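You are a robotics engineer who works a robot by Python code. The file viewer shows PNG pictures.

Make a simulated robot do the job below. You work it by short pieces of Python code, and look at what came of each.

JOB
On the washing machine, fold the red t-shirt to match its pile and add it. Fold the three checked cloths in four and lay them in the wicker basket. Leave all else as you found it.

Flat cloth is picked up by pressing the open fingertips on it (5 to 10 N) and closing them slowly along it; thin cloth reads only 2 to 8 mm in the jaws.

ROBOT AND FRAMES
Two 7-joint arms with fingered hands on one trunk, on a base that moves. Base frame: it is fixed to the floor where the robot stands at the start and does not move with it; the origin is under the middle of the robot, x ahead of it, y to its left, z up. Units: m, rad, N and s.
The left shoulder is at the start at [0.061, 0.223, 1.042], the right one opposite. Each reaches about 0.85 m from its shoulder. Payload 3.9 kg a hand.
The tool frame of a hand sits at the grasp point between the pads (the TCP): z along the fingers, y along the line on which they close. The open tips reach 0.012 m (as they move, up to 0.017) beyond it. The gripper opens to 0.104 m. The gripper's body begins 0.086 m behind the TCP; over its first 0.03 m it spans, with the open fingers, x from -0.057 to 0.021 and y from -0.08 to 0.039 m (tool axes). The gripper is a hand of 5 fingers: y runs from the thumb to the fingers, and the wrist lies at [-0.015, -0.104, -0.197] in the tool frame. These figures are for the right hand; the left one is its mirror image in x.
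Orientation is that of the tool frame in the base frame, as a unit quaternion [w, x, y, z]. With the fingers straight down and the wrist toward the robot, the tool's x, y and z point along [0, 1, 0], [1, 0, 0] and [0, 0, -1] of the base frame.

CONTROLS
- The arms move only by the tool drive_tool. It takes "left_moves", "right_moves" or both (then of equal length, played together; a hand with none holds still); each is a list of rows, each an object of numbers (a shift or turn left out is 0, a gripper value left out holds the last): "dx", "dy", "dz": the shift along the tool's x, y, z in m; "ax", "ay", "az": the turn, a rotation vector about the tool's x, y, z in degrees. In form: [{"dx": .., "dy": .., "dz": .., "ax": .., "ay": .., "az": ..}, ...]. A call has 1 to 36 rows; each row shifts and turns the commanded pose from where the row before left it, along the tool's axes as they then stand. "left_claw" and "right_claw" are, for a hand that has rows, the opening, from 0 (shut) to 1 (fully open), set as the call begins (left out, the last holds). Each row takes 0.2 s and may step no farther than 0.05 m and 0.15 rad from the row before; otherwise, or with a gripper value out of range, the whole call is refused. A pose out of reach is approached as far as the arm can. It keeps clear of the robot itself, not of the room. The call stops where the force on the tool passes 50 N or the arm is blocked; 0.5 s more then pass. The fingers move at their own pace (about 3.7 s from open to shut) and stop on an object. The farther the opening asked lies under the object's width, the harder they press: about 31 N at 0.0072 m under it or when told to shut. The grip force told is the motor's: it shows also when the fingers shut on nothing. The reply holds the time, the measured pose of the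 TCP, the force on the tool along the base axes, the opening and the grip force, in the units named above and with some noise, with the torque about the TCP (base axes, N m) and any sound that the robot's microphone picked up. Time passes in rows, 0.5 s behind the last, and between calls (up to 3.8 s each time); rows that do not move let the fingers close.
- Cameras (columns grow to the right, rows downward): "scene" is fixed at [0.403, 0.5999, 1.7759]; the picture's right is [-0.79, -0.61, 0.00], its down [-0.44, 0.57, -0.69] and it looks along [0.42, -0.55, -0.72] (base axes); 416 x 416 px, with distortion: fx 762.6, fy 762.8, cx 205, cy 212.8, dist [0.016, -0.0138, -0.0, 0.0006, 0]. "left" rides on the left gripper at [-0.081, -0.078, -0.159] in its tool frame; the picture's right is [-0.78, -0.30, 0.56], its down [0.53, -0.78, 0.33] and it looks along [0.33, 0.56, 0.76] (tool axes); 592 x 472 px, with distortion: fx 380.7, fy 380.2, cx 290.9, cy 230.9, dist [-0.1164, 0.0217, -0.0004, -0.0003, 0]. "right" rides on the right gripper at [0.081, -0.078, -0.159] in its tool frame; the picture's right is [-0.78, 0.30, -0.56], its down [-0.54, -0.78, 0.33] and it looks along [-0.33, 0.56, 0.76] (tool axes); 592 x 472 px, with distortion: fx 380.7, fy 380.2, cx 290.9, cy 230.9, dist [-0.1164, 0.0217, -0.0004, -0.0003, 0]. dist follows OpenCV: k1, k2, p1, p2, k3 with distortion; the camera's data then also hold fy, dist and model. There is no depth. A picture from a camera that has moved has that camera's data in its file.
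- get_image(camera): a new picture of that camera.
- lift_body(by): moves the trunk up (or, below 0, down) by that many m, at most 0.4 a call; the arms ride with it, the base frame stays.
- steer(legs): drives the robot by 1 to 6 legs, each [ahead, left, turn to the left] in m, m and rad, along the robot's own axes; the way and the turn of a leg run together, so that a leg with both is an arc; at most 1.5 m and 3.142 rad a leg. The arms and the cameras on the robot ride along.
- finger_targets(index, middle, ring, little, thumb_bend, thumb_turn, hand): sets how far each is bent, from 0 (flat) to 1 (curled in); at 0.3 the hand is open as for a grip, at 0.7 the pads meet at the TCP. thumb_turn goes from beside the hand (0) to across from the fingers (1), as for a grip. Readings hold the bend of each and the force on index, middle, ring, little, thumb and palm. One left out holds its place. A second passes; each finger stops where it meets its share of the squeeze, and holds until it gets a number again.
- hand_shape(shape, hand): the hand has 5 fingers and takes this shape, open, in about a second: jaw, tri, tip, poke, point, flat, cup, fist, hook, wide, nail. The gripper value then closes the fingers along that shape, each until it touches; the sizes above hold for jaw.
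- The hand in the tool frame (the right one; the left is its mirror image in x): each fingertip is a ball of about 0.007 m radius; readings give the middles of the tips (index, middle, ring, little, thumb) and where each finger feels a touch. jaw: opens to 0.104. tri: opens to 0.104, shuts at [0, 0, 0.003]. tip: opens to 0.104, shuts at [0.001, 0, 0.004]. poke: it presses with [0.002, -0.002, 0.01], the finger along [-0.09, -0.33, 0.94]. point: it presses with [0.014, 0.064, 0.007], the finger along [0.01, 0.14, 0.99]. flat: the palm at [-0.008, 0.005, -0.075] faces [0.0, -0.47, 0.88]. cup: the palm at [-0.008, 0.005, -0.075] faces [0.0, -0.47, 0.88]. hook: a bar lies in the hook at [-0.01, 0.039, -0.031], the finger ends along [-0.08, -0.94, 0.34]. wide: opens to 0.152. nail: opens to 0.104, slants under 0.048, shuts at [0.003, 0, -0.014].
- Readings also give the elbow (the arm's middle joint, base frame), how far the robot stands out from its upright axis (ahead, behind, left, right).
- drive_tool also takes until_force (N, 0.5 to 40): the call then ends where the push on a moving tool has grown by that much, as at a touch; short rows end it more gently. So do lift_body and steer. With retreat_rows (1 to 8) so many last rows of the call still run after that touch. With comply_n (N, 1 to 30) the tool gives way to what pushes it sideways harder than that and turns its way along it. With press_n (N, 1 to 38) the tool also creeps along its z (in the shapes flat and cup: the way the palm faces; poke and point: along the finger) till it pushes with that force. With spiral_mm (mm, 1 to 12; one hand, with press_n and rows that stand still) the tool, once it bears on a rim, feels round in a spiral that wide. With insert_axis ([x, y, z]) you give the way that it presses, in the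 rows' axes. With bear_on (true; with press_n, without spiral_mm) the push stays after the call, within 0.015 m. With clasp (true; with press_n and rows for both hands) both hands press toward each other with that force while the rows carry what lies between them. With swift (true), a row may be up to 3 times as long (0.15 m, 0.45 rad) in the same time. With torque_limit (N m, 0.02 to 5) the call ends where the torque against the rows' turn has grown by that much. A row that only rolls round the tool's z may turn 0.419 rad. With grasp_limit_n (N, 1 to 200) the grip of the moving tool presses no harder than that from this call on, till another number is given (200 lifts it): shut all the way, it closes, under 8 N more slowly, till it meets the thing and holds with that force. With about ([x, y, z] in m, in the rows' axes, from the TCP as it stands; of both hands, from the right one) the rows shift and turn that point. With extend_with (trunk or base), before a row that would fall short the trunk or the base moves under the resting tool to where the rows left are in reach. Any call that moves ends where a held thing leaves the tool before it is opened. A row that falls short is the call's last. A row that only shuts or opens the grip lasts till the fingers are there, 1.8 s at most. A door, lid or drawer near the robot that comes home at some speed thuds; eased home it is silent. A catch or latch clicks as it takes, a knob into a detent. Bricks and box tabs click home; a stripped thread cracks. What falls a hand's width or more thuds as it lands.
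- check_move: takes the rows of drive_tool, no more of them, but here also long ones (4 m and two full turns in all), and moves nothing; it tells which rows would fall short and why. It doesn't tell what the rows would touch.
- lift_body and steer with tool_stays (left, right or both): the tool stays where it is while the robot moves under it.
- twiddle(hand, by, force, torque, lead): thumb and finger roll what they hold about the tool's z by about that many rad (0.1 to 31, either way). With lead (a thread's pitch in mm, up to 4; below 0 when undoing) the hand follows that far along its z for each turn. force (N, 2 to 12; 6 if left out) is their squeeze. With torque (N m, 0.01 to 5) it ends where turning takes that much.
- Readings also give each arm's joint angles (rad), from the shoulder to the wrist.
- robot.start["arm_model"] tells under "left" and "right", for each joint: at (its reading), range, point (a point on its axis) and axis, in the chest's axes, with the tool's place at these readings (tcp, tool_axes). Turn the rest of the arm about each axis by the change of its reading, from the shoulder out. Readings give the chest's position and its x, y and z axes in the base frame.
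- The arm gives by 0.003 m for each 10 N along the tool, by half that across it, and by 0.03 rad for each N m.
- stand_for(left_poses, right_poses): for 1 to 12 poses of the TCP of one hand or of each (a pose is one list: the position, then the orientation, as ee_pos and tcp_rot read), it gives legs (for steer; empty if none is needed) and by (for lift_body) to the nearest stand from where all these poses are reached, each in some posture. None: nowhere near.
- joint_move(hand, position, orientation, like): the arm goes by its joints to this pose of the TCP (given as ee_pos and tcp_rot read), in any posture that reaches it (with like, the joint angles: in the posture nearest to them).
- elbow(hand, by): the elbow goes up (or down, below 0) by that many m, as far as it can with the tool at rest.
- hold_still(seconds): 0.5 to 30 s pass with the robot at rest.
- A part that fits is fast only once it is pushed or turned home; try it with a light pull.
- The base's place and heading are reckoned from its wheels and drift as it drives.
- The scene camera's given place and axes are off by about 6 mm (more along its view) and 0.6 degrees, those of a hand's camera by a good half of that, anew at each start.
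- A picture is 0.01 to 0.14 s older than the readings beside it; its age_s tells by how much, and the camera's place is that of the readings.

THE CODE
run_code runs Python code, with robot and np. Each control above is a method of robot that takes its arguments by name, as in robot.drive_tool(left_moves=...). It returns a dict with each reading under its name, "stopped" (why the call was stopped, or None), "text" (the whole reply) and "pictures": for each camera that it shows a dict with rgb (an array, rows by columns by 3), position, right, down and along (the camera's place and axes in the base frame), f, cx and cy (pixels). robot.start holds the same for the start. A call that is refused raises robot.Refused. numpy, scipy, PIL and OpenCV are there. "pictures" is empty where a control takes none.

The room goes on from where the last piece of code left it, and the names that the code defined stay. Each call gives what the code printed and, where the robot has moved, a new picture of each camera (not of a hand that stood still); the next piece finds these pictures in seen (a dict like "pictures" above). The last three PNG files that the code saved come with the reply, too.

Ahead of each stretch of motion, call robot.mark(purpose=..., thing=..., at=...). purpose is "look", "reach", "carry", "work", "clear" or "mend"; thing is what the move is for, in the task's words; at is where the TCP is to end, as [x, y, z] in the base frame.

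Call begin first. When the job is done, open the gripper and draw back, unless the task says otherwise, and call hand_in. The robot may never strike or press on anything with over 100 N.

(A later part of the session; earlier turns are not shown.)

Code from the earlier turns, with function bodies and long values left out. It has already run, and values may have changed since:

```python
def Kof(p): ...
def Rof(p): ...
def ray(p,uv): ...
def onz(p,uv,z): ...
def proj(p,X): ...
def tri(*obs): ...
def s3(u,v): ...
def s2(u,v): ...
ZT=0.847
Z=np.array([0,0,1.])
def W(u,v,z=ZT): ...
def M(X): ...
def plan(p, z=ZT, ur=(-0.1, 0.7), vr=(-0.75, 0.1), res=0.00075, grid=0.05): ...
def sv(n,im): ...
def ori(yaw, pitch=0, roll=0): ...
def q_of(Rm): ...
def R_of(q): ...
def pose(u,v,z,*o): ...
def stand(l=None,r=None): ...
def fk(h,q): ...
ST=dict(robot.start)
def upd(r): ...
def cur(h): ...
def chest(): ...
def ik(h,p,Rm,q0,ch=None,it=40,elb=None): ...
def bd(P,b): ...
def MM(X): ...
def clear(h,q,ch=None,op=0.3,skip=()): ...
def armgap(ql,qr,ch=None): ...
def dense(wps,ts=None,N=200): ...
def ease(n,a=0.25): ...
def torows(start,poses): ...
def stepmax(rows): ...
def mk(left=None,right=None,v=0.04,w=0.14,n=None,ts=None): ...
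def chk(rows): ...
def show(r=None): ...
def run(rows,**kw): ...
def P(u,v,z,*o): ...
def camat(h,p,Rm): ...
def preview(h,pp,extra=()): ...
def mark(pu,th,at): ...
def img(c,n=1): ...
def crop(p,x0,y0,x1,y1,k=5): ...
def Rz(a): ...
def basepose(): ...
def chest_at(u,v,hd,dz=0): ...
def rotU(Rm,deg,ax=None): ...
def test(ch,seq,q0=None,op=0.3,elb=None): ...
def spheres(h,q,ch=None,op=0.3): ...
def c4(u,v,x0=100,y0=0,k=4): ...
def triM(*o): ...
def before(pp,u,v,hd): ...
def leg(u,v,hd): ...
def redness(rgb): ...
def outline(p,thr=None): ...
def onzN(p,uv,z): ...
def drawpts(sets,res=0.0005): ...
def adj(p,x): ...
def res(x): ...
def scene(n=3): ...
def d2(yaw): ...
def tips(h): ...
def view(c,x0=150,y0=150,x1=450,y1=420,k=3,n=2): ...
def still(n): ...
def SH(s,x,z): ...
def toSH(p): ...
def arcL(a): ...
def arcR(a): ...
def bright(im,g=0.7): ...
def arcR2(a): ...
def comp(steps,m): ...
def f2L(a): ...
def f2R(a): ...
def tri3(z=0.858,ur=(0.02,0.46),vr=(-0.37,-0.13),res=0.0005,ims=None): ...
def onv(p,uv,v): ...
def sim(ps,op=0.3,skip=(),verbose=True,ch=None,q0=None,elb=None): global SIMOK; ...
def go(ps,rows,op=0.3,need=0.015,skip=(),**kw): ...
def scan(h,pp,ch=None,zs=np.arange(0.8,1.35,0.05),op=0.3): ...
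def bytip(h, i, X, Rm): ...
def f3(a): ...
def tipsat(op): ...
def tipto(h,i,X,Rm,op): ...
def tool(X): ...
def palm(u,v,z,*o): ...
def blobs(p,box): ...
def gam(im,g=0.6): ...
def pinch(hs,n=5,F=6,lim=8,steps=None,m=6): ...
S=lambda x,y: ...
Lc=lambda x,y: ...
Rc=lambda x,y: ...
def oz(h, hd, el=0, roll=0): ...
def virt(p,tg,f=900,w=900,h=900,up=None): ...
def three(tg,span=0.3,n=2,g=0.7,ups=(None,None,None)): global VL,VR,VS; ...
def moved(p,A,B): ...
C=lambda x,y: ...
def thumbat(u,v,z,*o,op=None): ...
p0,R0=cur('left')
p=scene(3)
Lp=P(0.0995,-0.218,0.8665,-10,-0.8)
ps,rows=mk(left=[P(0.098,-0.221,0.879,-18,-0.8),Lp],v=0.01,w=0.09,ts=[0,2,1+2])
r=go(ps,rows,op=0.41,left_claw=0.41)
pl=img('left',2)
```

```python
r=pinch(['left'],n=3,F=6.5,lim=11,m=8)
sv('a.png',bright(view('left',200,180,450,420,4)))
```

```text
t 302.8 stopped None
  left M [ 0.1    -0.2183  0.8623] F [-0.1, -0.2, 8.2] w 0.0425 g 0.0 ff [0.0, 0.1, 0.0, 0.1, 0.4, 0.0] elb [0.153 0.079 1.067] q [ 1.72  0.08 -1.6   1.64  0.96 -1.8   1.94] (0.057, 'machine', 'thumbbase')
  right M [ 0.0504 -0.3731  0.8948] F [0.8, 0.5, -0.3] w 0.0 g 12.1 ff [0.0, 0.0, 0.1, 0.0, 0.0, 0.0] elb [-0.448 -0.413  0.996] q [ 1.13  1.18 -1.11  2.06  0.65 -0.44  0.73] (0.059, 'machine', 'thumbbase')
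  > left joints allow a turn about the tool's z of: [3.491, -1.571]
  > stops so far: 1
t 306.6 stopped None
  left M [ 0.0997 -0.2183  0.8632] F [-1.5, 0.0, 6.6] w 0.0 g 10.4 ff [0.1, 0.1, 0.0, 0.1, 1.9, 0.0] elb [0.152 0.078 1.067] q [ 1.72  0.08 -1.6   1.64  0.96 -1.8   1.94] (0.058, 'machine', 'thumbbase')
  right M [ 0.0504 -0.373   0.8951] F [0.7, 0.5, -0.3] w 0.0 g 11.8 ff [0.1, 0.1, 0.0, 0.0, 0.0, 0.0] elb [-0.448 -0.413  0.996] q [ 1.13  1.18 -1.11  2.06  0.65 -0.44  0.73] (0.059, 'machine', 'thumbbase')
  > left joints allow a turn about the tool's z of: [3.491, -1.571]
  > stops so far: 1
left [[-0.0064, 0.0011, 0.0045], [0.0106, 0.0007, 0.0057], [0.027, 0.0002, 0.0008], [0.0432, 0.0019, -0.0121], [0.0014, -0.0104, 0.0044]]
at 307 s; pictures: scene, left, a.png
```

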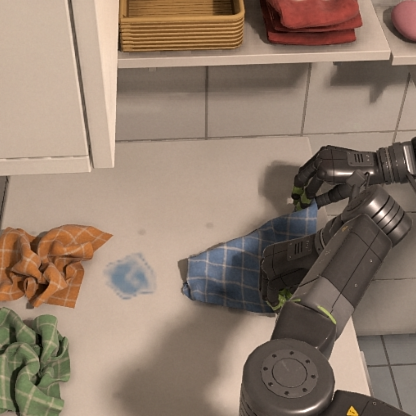

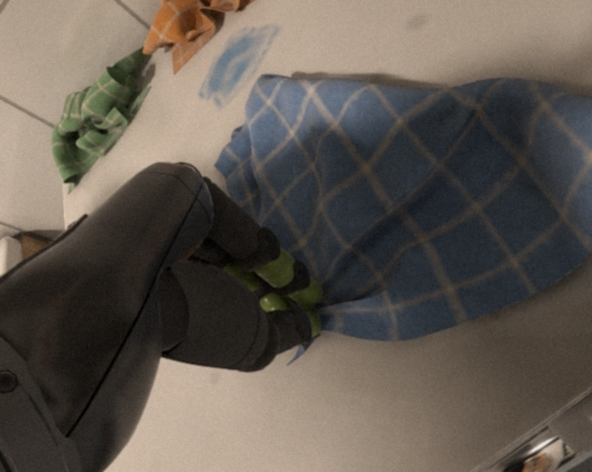

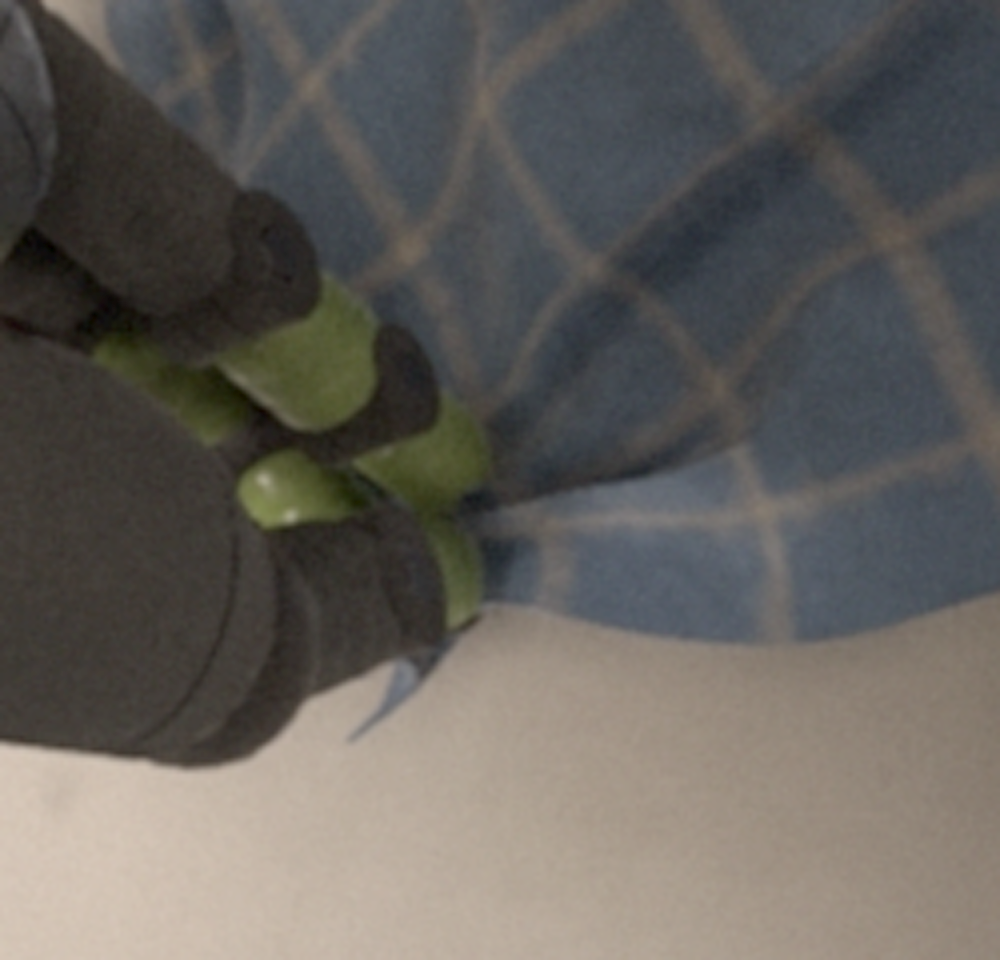

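```python
def FP(c,F,s,l,z,yaw,pitch,roll=0):
    q=np.array(c)+s*d2(F)+l*d2(F+90);return P(q[0],q[1],z,F+yaw,pitch,roll)
c0=(0.07,-0.295);F=-15
Lw=[FP(c0,F,0.018,0.083,0.90,-3,-6),FP(c0,F,0.035,0.084,1.055,-22,-20)]
Rw=[FP(c0,F,0.006,-0.084,0.935,12,-35),FP(c0,F,0.035,-0.084,1.09,15,-35)]
ps,rows=mk(left=Lw,right=Rw,v=0.018,ts=[0,1,4])
print(np.round([np.linalg.norm(a[0]-b[0]) for a,b in zip(ps['left'],ps['right'])],3))
mark('work','blue checked cloth (lift to fold)',Lw[-1][0])
r=go(ps,rows,op=0.1)
```

```text
[0.166 0.167 0.168 0.17  0.171 0.172 0.173 0.174 0.174 0.174 0.174 0.174 0.173 0.172 0.172 0.172]
 sim left n 16 err 0.0002 lim 0.21 (0.059, 'machine', 'thumbbase', 0) q [ 2.03  0.27 -1.47  1.83  0.92 -1.62  1.49] elbow [0.167 0.141 1.17 ]
 sim right n 16 err 0.0002 lim 0.47 (0.054, 'shelf2', 'elbow', 14) q [ 1.68  1.05 -1.12  1.82  1.42 -0.75  0.24] elbow [-0.392 -0.429  1.069]
 gap (0.042, 'cam', 'cam', 7)
 check: ['every row is in reach']
t 310.8 stopped None
  left M [ 0.1256 -0.2235  1.0513] F [0.2, -0.1, -0.4] w 0.0 g 11.5 ff [0.0, 0.0, 0.0, 0.0, 0.0, 0.0] elb [0.169 0.141 1.167] q [ 2.03  0.27 -1.46  1.84  0.92 -1.63  1.49] (0.162, 'cupboard', 'elbow')
  right M [ 0.0817 -0.3852  1.0893] F [1.1, 0.9, -1.1] w 0.0 g 11.6 ff [0.0, 0.0, 0.0, 0.1, 0.0, 0.0] elb [-0.392 -0.428  1.067] q [ 1.66  1.05 -1.09  1.84  1.41 -0.76  0.24] (0.054, 'shelf2', 'elbow')
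  > left joints allow a turn about the tool's z of: [3.316, -1.92]
  > right joints allow a turn about the tool's z of: [2.793, -2.967]
  > stops so far: 1
at 311 s; pictures: scene, right, left
```

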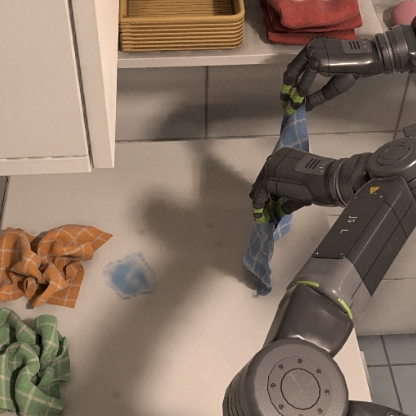

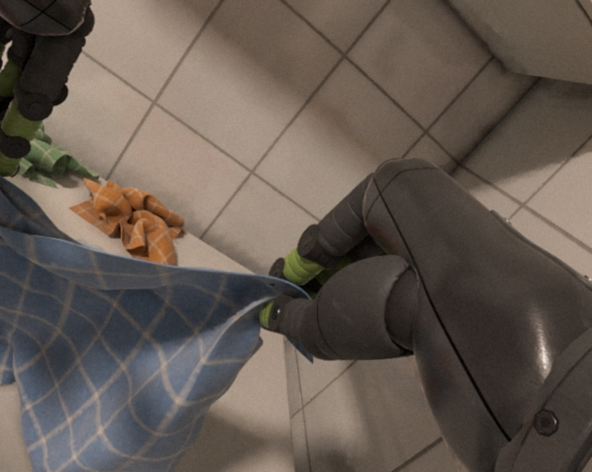

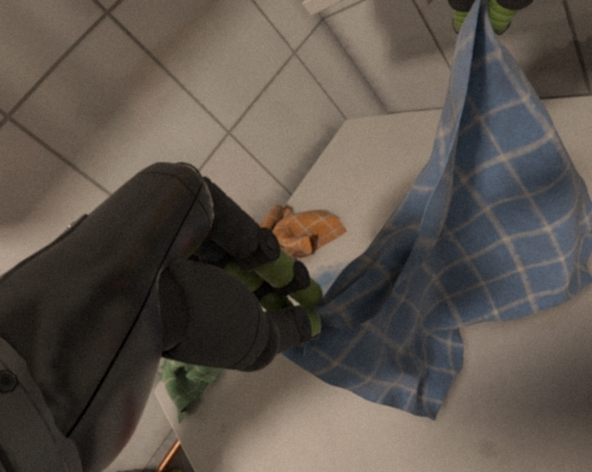

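```python
three(W(0.10,-0.30,0.97),0.4,n=1)
```

```text
at 316 s; pictures: a.png, b.png, c.png
```

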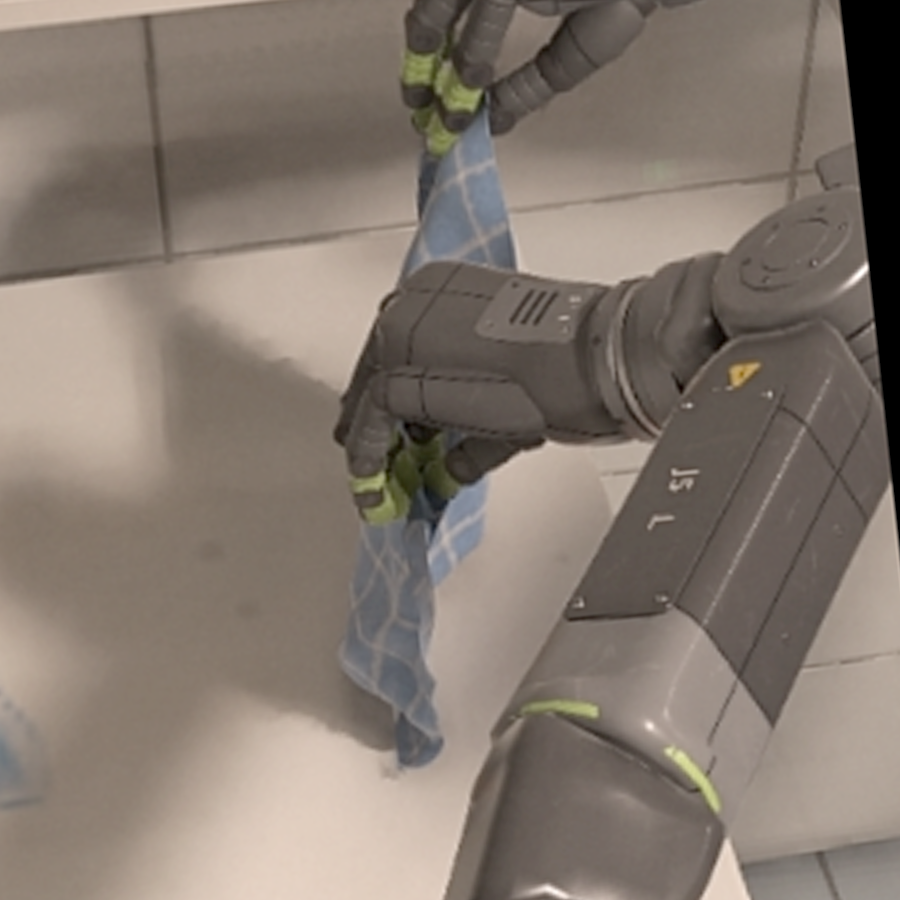

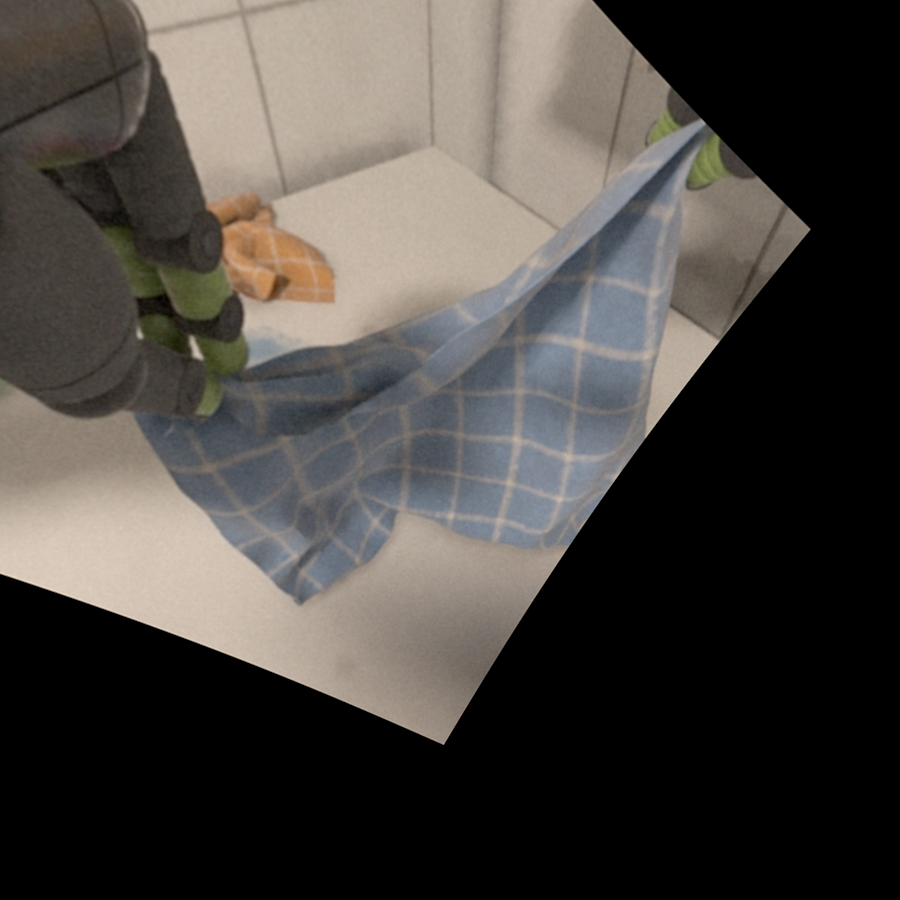

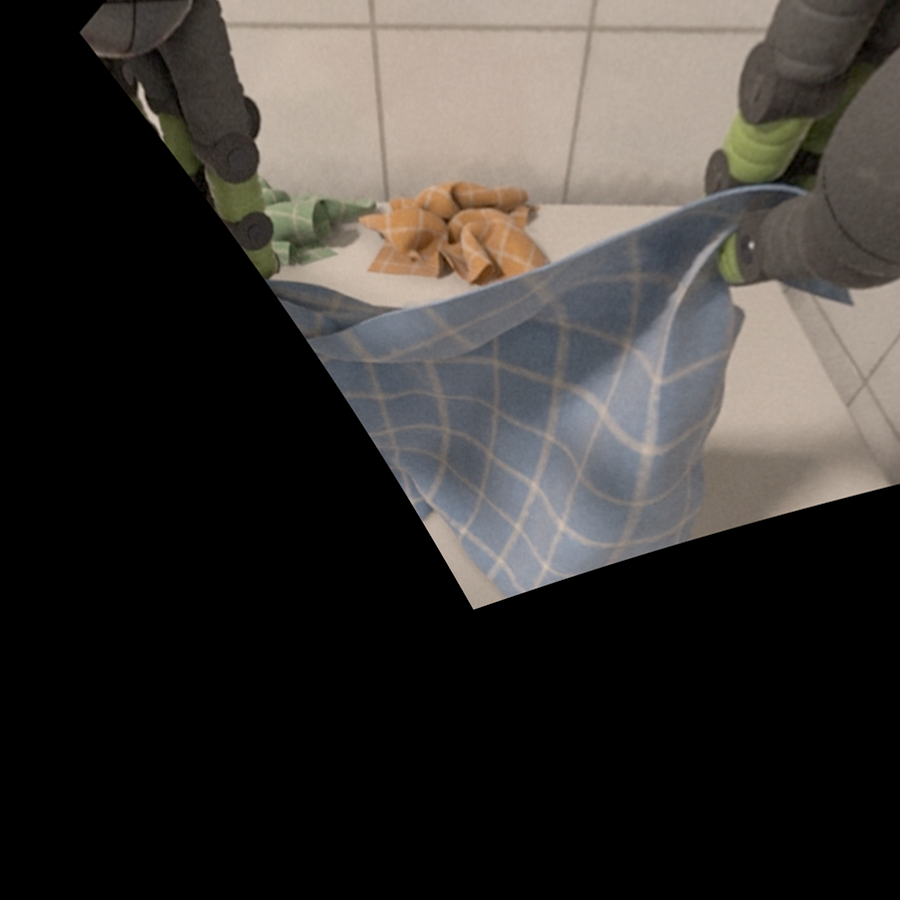

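```python
print('B',triM((VS,(402,768)),(VL,(300,603))))
print('bulge',triM((VS,(342,660)),(VL,(398,512))),triM((VR,(432,513)),(VL,(398,512))))
print('edge',triM((VR,(385,315)),(VL,(420,370))))
sv('a.png',bright(crop(VL,100,280,600,650,2)))
sv('b.png',bright(crop(VR,230,150,880,620,1.6)))
```

```text
B (array([ 0.1354, -0.2174,  0.8515]), [0.0041, 0.0041])
bulge (array([ 0.1537, -0.2956,  0.8454]), [0.0007, 0.0007]) (array([ 0.1391, -0.2891,  0.8672]), [0.0031, 0.0031])
edge (array([ 0.0846, -0.2778,  1.0508]), [0.0037, 0.0037])
at 316 s; pictures: a.png, b.png
```

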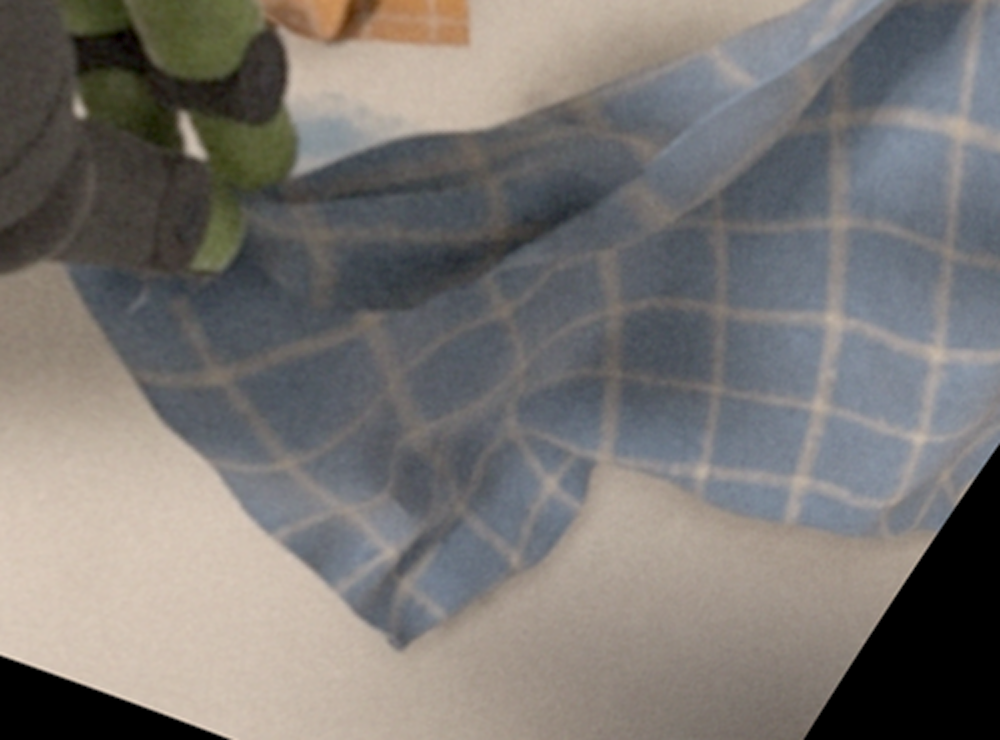

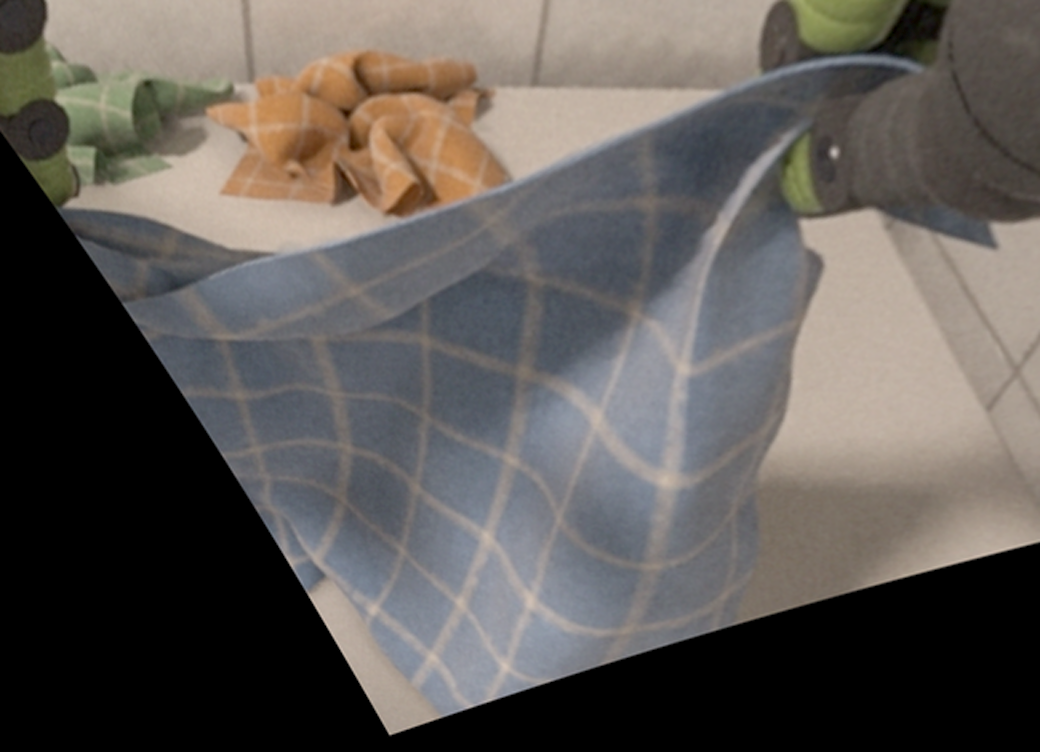

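```python
seq=[(0.03,0.097,1.066,1.098),(0.06,0.098,1.04,1.072),(0.12,0.098,0.992,1.024),(0.165,0.098,0.96,0.992)]
Lw=[FP(c0,F,s,l,zl,-20,-20) for s,l,zl,zr in seq];Rw=[FP(c0,F,s,-l,zr,12,-35) for s,l,zl,zr in seq]
ps,rows=mk(left=Lw,right=Rw,v=0.013,ts=[0,1,2,3.5,4.7])
mark('work','blue checked cloth (first fold)',Lw[-1][0])
r=go(ps,rows,op=0.1)
p=scene(3);pl=img('left',2);pr=img('right',2)
sv('a.png',plan(p,ZT+0.003,(0.0,0.35),(-0.5,-0.12),0.0004))
sv('b.png',plan(pl,ZT+0.003,(0.0,0.35),(-0.5,-0.12),0.0004))
sv('c.png',plan(pr,ZT+0.003,(0.0,0.35),(-0.5,-0.12),0.0004))
```

```text
sim left n 25 err 0.0002 lim 0.33 (0.137, 'machine', 'thumbbase', 24) q [ 1.84  0.36 -1.6   1.59  0.72 -1.3   1.38] elbow [0.191 0.161 1.105]
 sim right n 25 err 0.0002 lim 0.67 (0.012, 'shelf1', 'knuck', 23) q [ 1.54  0.73 -1.2   1.39  1.31 -0.54  0.09] elbow [-0.291 -0.415  1.029]
 gap (0.057, 'cam', 'cam', 0)
NOT RUN: clearance 0.012
at 317 s; pictures: a.png, b.png, c.png
```

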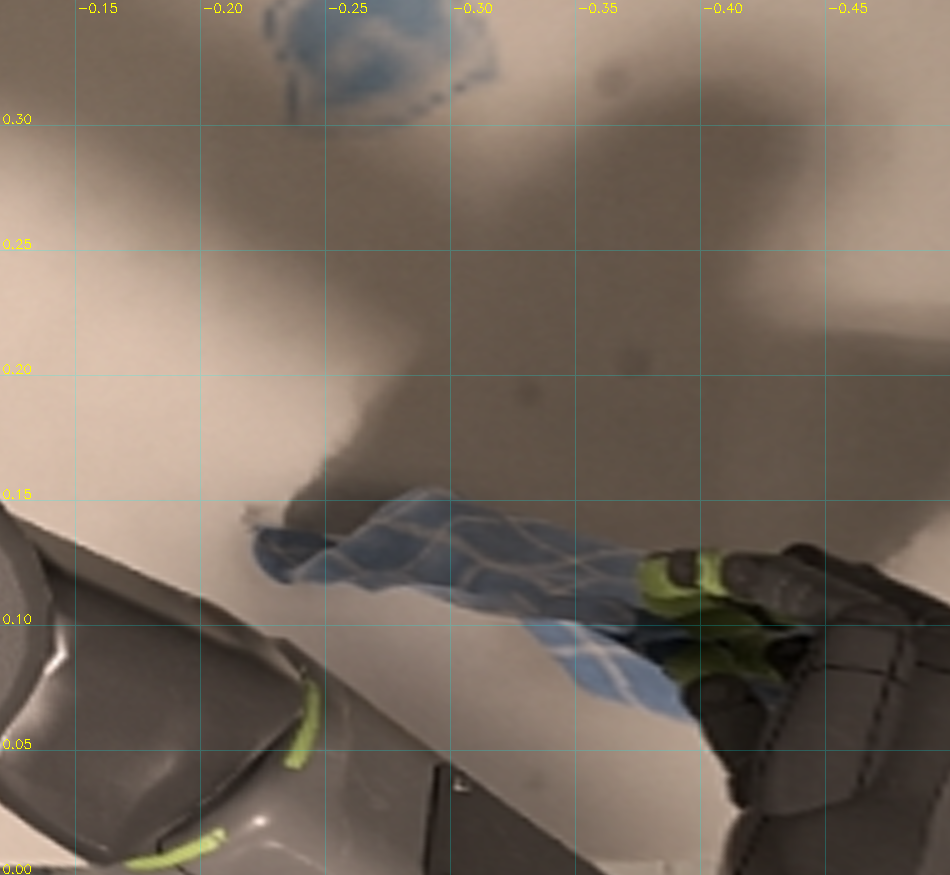

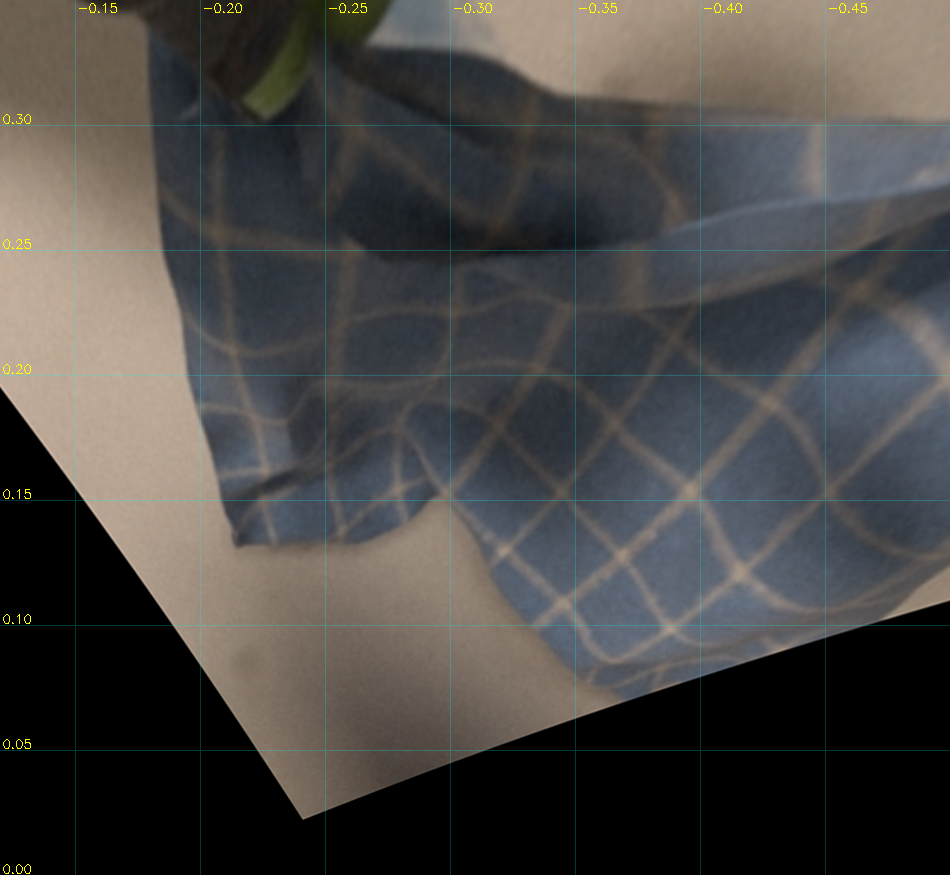

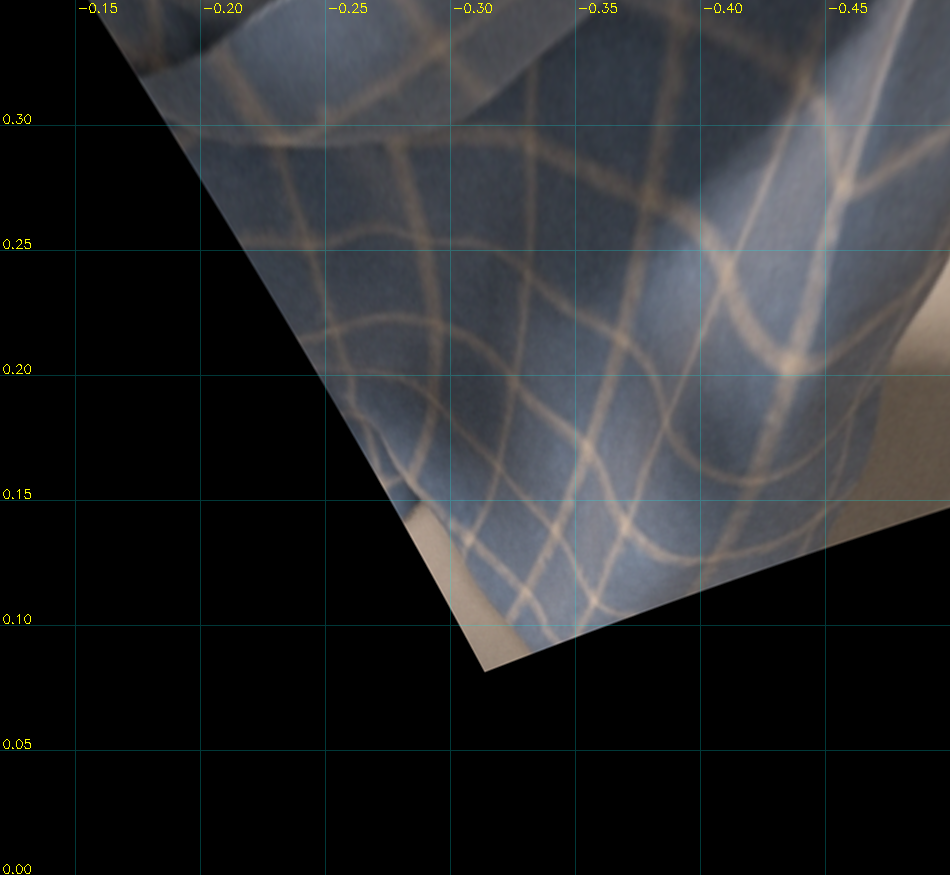

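```python
c0=(0.085,-0.235);F=-15
Lw=[FP(c0,F,0.03,0.05,1.085,-20,-20),FP(c0,F,0.02,0.102,1.09,-20,-20)];Rw=[FP(c0,F,0.03,-0.138,1.12,12,-35),FP(c0,F,0.02,-0.102,1.125,12,-35)]
ps,rows=mk(left=Lw,right=Rw,v=0.012,ts=[0,1,2.2])
print(np.round([np.linalg.norm(a[0]-b[0]) for a,b in zip(ps['left'],ps['right'])],3))
mark('work','blue checked cloth (spread it)',Lw[-1][0])
r=go(ps,rows,op=0.1)
```

```text
[0.173 0.175 0.179 0.184 0.188 0.193 0.197 0.2   0.203 0.205 0.206 0.207]
 sim left n 12 err 0.0002 lim 0.28 (0.16, 'cupboard', 'elbow', 2) q [ 2.1   0.46 -1.37  2.04  1.04 -1.73  1.49] elbow [0.182 0.204 1.183]
 sim right n 12 err 0.0002 lim 0.57 (0.054, 'shelf2', 'elbow', 0) q [ 1.77  0.99 -1.09  1.95  1.25 -0.9   0.52] elbow [-0.375 -0.429  1.085]
 gap (0.056, 'cam', 'cam', 0)
 check: ['every row is in reach']
t 319.6 stopped None
  left M [ 0.1305 -0.1417  1.0908] F [1.1, -2.2, 0.2] w 0.0 g 10.8 ff [0.1, 0.0, 0.1, 0.1, 0.0, 0.0] elb [0.182 0.205 1.185] q [ 2.11  0.46 -1.37  2.04  1.04 -1.74  1.49] (0.188, 'cupboard', 'elbow')
  right M [ 0.0786 -0.3378  1.1252] F [-0.2, 2.8, -1.2] w 0.0 g 11.4 ff [0.1, 0.0, 0.0, 0.0, 0.0, 0.1] elb [-0.376 -0.427  1.088] q [ 1.78  1.   -1.1   1.95  1.25 -0.9   0.52] (0.055, 'shelf2', 'elbow')
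  > left joints allow a turn about the tool's z of: [4.014, -2.269]
  > right joints allow a turn about the tool's z of: [2.618, -3.142]
  > stops so far: 1
at 320 s; pictures: scene, right, left
```

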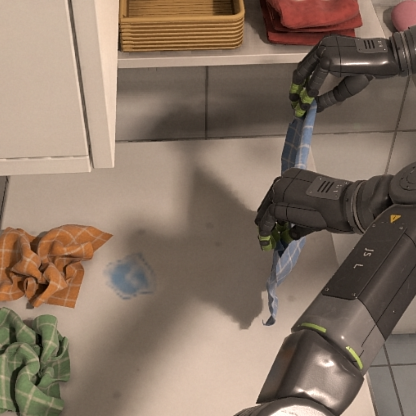

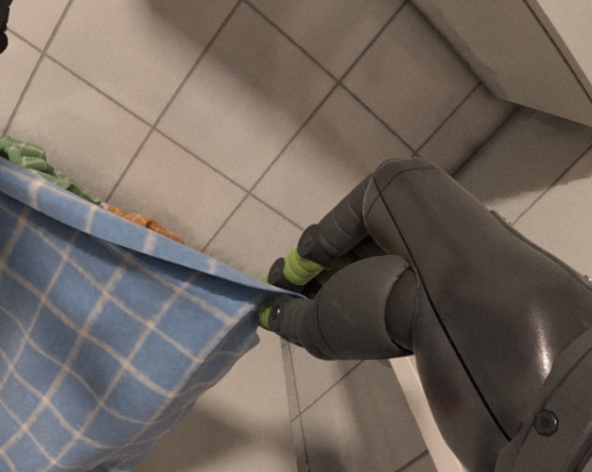

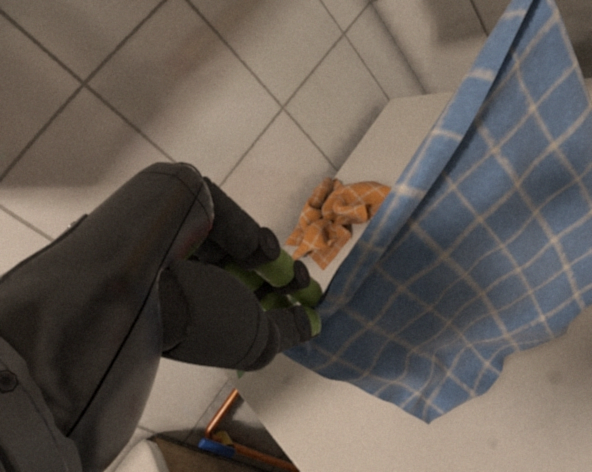

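```python
three(W(0.10,-0.24,0.99),0.42,n=1)
```

```text
at 320 s; pictures: a.png, b.png, c.png
```

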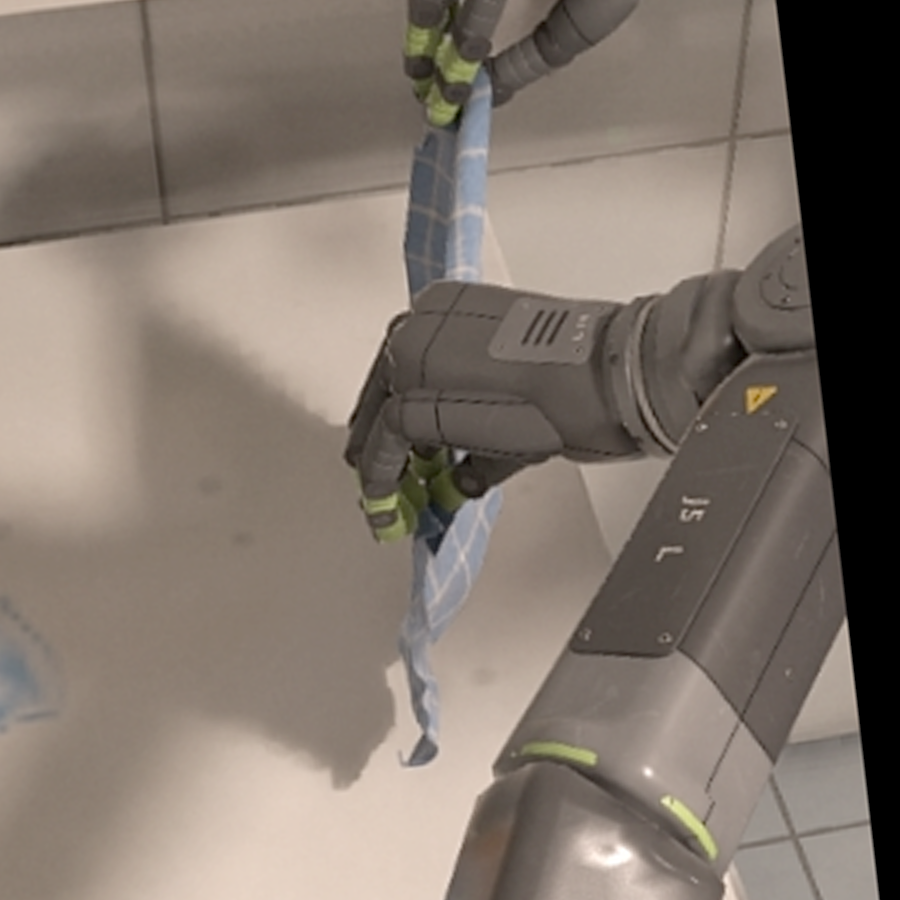

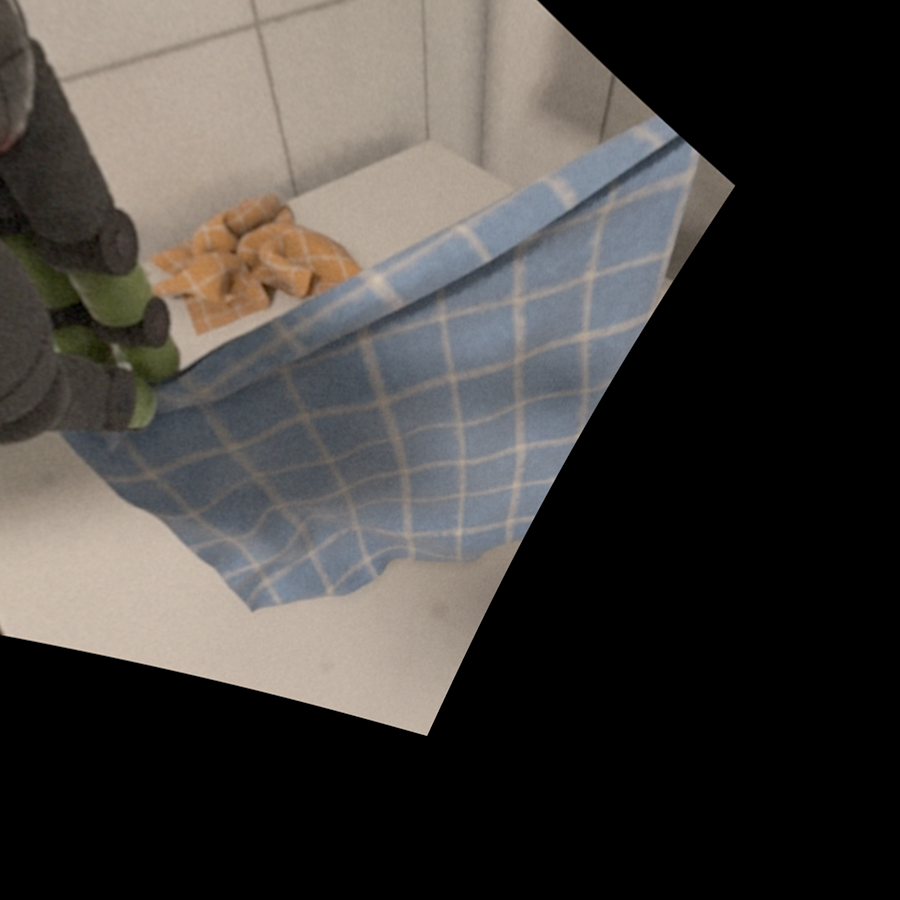

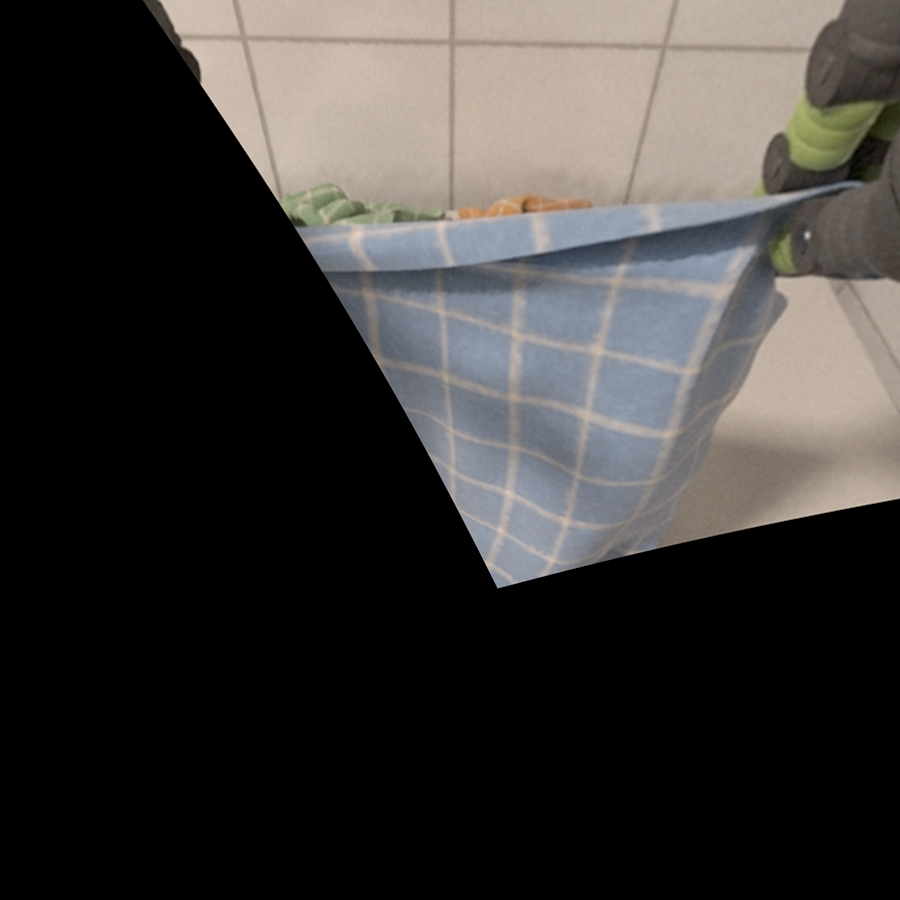

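```python
seq=[(0.025,0.099,1.066,1.098),(0.055,0.098,1.036,1.068),(0.115,0.098,0.99,1.022),(0.16,0.098,0.955,0.987)]
Lw=[FP(c0,F,s,l,zl,-20,-20) for s,l,zl,zr in seq];Rw=[FP(c0,F,s,-l,zr,12,-35) for s,l,zl,zr in seq]
ps,rows=mk(left=Lw,right=Rw,v=0.013,ts=[0,1,2,3.5,4.7])
mark('work','blue checked cloth (first fold)',Lw[-1][0])
r=go(ps,rows,op=0.1)
def plans(ur=(0.0,0.35),vr=(-0.45,-0.07),res=0.0004,z=ZT+0.003,g=0.75):
    global p,pl,pr
    p=scene(3);pl=img('left',2);pr=img('right',2)
    for q,n in((p,'a'),(pl,'b'),(pr,'c')): sv(n+'.png',bright(plan(q,z,ur,vr,res),g))
plans()
```

```text
sim left n 24 err 0.0002 lim 0.27 (0.132, 'machine', 'thumbbase', 23) q [ 1.83  0.55 -1.59  1.79  0.7  -1.31  1.38] elbow [0.205 0.221 1.097]
 sim right n 24 err 0.0002 lim 0.54 (0.054, 'shelf2', 'elbow', 3) q [ 1.55  0.7  -1.25  1.54  1.   -0.57  0.44] elbow [-0.28  -0.412  1.029]
 gap (0.069, 'cam', 'cam', 8)
 check: ['every row is in reach']
t 325.4 stopped None
  left M [ 0.2655 -0.1811  0.955 ] F [0.4, -0.6, -0.1] w 0.0 g 11.0 ff [0.0, 0.1, 0.0, 0.1, 0.1, 0.0] elb [0.205 0.223 1.099] q [ 1.83  0.56 -1.59  1.8   0.7  -1.32  1.39] (0.133, 'machine', 'thumbbase')
  right M [ 0.2145 -0.3715  0.9872] F [0.8, 0.9, -0.8] w 0.0 g 12.1 ff [0.1, 0.0, 0.0, 0.1, 0.0, 0.0] elb [-0.281 -0.411  1.028] q [ 1.54  0.7  -1.23  1.55  1.   -0.58  0.44] (0.064, 'shelf1', 'fore')
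  > left joints allow a turn about the tool's z of: [3.491, -2.094]
  > right joints allow a turn about the tool's z of: [2.967, -0.175]
  > stops so far: 1
at 325 s; pictures: scene, right, left, a.png, b.png, c.png
```

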